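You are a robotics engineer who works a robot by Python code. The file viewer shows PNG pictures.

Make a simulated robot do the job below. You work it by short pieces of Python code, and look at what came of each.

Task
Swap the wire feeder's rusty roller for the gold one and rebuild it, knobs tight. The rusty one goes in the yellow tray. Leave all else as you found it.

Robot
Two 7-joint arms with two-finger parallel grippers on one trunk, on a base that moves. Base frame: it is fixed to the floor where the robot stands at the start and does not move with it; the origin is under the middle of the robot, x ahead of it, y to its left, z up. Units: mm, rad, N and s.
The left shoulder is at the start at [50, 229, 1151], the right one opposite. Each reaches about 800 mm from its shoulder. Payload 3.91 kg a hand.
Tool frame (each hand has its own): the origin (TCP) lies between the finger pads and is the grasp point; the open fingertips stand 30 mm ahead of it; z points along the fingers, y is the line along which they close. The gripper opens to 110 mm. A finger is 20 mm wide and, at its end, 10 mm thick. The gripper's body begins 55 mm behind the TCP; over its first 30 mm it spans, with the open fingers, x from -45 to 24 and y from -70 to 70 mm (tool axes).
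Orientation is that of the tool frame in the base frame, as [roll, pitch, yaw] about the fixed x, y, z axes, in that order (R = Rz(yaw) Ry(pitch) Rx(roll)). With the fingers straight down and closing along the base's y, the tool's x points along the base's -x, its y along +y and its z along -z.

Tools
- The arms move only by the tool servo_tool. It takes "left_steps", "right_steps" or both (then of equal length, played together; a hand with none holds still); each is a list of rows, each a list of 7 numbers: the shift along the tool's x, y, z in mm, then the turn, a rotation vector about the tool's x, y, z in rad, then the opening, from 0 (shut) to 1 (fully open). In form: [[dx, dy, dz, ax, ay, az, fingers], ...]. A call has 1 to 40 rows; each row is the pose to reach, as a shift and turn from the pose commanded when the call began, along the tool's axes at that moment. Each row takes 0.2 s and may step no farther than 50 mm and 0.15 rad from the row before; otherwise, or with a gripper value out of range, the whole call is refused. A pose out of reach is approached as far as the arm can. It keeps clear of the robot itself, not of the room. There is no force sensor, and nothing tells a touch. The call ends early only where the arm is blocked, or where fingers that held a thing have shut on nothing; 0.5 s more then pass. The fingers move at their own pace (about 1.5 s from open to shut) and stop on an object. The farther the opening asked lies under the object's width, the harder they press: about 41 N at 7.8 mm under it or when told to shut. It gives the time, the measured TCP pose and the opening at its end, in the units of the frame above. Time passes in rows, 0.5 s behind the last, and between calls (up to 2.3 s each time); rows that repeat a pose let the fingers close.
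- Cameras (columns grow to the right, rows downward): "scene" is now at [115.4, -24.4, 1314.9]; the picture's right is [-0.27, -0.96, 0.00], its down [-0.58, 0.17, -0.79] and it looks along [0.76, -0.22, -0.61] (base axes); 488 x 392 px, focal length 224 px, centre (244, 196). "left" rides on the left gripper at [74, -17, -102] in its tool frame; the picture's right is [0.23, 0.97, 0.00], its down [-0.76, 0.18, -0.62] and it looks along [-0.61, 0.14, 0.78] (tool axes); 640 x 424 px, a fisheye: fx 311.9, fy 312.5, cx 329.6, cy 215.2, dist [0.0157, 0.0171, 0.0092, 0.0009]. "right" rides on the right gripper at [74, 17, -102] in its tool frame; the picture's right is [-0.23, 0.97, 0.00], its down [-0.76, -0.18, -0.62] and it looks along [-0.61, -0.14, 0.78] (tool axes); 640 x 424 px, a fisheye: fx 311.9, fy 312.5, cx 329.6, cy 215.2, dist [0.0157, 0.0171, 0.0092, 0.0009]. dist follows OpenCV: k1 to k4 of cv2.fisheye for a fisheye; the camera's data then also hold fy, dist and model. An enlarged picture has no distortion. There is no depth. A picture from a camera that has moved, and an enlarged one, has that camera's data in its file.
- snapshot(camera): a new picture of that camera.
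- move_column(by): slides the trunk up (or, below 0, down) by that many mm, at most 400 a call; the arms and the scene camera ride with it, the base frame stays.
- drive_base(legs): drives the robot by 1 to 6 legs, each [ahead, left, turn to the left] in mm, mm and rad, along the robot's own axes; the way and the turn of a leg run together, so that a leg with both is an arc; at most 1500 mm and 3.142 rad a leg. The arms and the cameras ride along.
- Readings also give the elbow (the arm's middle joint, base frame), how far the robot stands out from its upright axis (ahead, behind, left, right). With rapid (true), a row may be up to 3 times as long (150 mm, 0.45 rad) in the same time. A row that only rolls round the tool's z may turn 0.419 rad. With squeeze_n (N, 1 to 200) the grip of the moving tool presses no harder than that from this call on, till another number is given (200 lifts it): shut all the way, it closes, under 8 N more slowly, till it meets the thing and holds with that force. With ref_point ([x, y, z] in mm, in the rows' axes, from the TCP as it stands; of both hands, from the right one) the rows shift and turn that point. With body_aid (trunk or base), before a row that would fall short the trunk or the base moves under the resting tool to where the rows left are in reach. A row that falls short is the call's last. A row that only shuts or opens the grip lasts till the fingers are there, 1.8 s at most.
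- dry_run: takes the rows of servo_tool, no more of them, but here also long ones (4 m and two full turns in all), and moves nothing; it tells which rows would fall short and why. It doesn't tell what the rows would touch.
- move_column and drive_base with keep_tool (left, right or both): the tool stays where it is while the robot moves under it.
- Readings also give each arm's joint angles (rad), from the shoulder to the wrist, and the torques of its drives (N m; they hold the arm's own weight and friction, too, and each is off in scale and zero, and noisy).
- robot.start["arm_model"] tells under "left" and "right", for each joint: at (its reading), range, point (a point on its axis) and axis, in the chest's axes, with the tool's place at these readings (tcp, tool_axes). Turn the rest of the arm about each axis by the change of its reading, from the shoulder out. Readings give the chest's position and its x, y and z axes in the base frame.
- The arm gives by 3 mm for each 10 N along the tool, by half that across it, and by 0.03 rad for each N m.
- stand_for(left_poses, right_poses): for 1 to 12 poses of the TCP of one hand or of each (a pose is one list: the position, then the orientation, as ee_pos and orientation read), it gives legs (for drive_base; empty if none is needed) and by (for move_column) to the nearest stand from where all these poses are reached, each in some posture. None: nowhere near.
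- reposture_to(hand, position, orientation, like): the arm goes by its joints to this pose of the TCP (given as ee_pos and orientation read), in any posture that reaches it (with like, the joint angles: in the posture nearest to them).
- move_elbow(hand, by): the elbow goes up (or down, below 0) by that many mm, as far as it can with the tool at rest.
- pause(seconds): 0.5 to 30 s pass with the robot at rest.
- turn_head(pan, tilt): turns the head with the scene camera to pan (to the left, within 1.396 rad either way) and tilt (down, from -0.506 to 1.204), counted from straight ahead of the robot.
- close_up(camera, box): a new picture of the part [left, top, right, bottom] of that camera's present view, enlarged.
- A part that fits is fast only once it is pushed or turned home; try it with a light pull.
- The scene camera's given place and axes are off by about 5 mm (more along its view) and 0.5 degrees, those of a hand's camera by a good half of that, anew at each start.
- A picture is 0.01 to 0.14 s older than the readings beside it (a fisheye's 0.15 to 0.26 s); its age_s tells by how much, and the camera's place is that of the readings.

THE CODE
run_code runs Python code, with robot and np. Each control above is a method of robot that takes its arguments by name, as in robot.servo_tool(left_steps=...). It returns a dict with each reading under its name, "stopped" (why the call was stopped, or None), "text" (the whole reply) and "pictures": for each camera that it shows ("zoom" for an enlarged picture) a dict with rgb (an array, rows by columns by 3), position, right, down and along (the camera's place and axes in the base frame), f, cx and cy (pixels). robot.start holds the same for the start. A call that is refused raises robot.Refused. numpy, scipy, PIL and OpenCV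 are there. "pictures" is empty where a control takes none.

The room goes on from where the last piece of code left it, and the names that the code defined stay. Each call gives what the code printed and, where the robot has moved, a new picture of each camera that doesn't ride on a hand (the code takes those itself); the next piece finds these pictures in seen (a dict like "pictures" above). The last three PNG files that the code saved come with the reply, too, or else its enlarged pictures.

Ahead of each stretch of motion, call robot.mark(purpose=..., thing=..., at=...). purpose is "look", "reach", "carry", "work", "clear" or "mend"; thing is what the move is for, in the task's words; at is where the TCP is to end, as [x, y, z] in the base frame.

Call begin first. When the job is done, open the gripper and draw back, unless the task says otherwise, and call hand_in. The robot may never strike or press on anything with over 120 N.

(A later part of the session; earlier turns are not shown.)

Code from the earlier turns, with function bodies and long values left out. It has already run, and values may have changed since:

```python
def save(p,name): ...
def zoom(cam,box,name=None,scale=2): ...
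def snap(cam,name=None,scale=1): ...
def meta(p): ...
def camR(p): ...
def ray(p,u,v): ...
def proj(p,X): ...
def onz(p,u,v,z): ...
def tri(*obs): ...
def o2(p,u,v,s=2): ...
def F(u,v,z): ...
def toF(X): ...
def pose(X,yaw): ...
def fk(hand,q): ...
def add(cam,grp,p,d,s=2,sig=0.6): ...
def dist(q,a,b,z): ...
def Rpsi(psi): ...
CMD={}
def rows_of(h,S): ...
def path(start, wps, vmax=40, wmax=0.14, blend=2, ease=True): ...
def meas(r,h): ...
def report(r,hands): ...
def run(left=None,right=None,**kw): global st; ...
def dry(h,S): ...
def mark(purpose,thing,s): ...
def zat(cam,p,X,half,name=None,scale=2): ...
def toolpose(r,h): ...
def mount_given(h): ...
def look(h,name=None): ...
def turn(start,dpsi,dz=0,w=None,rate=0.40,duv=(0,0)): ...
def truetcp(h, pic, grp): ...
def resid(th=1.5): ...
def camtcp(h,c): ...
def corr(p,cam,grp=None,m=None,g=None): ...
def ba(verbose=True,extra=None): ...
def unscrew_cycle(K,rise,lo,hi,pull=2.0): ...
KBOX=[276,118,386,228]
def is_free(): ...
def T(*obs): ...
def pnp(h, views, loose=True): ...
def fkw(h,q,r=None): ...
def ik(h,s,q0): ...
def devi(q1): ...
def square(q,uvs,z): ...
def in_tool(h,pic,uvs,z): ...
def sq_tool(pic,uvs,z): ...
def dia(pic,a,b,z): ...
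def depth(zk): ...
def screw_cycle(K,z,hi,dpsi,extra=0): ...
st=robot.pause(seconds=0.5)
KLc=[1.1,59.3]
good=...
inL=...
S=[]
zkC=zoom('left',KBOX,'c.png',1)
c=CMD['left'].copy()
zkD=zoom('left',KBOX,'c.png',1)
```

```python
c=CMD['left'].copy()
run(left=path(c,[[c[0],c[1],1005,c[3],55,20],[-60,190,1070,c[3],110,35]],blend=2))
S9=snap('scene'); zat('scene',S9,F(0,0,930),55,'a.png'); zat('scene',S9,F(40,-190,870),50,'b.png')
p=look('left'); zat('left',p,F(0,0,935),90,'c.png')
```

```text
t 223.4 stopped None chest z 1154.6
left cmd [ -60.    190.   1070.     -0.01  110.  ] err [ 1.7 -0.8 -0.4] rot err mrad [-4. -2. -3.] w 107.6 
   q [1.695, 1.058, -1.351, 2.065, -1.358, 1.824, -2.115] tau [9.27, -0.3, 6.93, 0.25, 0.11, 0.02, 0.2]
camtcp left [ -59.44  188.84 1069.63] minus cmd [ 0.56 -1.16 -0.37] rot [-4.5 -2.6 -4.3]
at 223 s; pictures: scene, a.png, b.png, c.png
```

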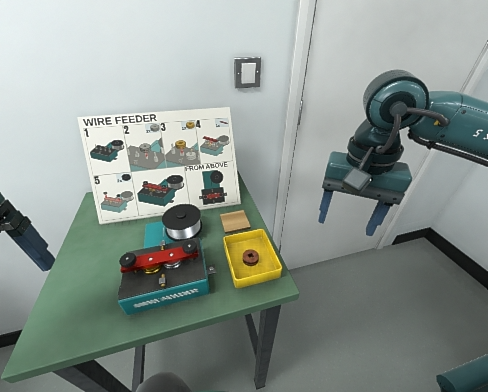

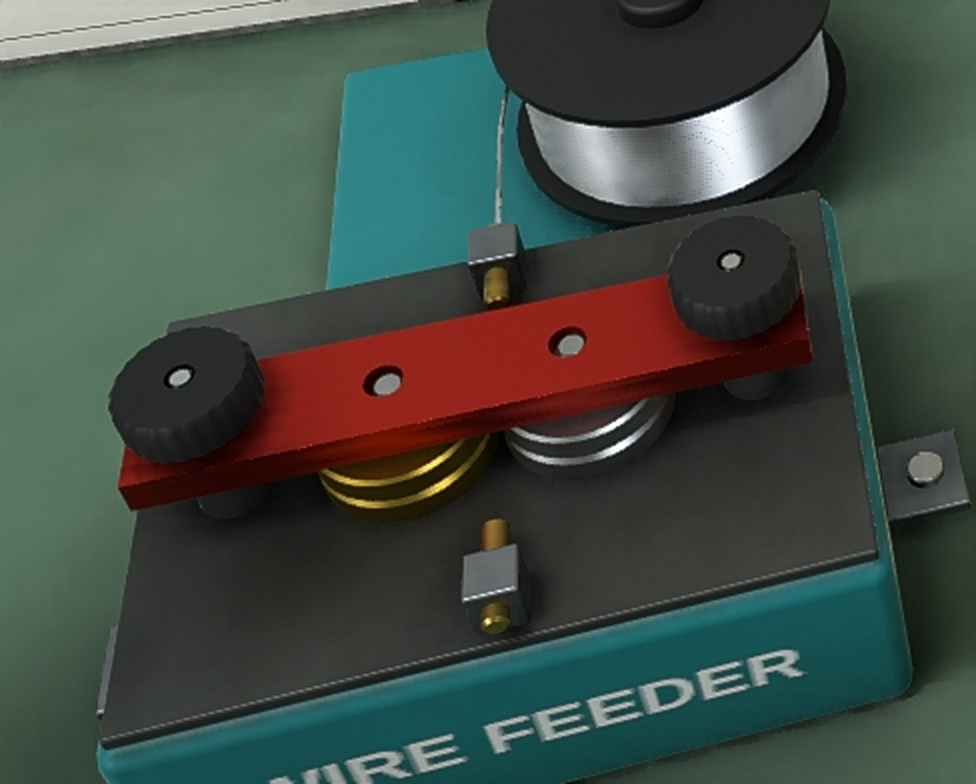

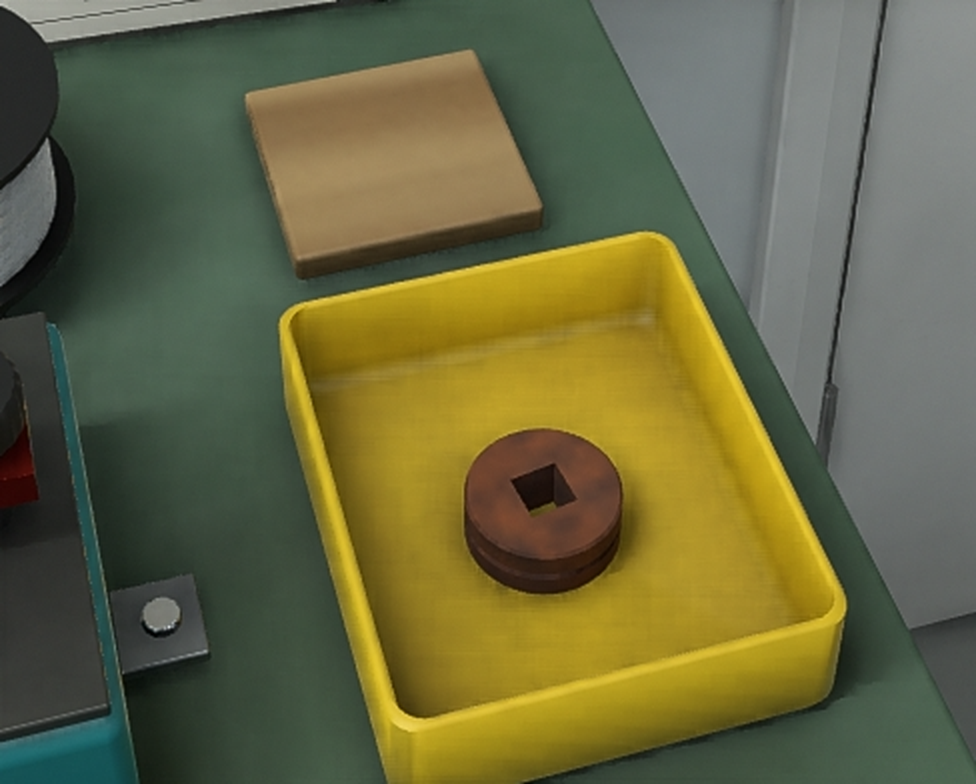

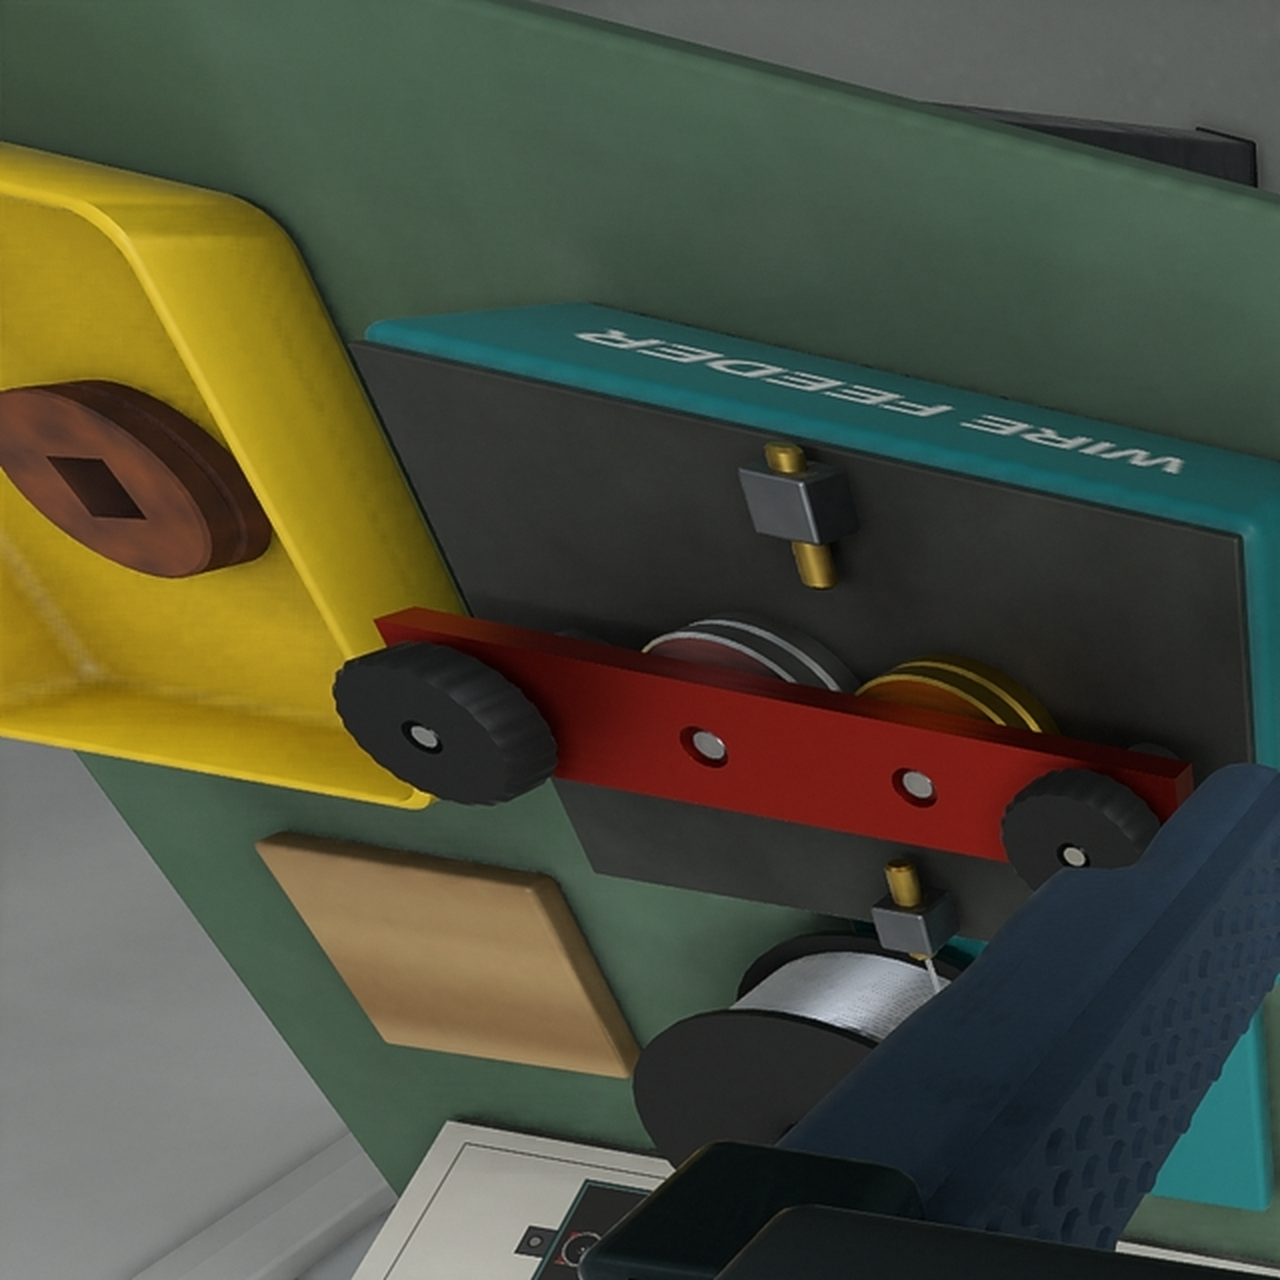

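Request:
hand_in()

```text
Handed in.
```

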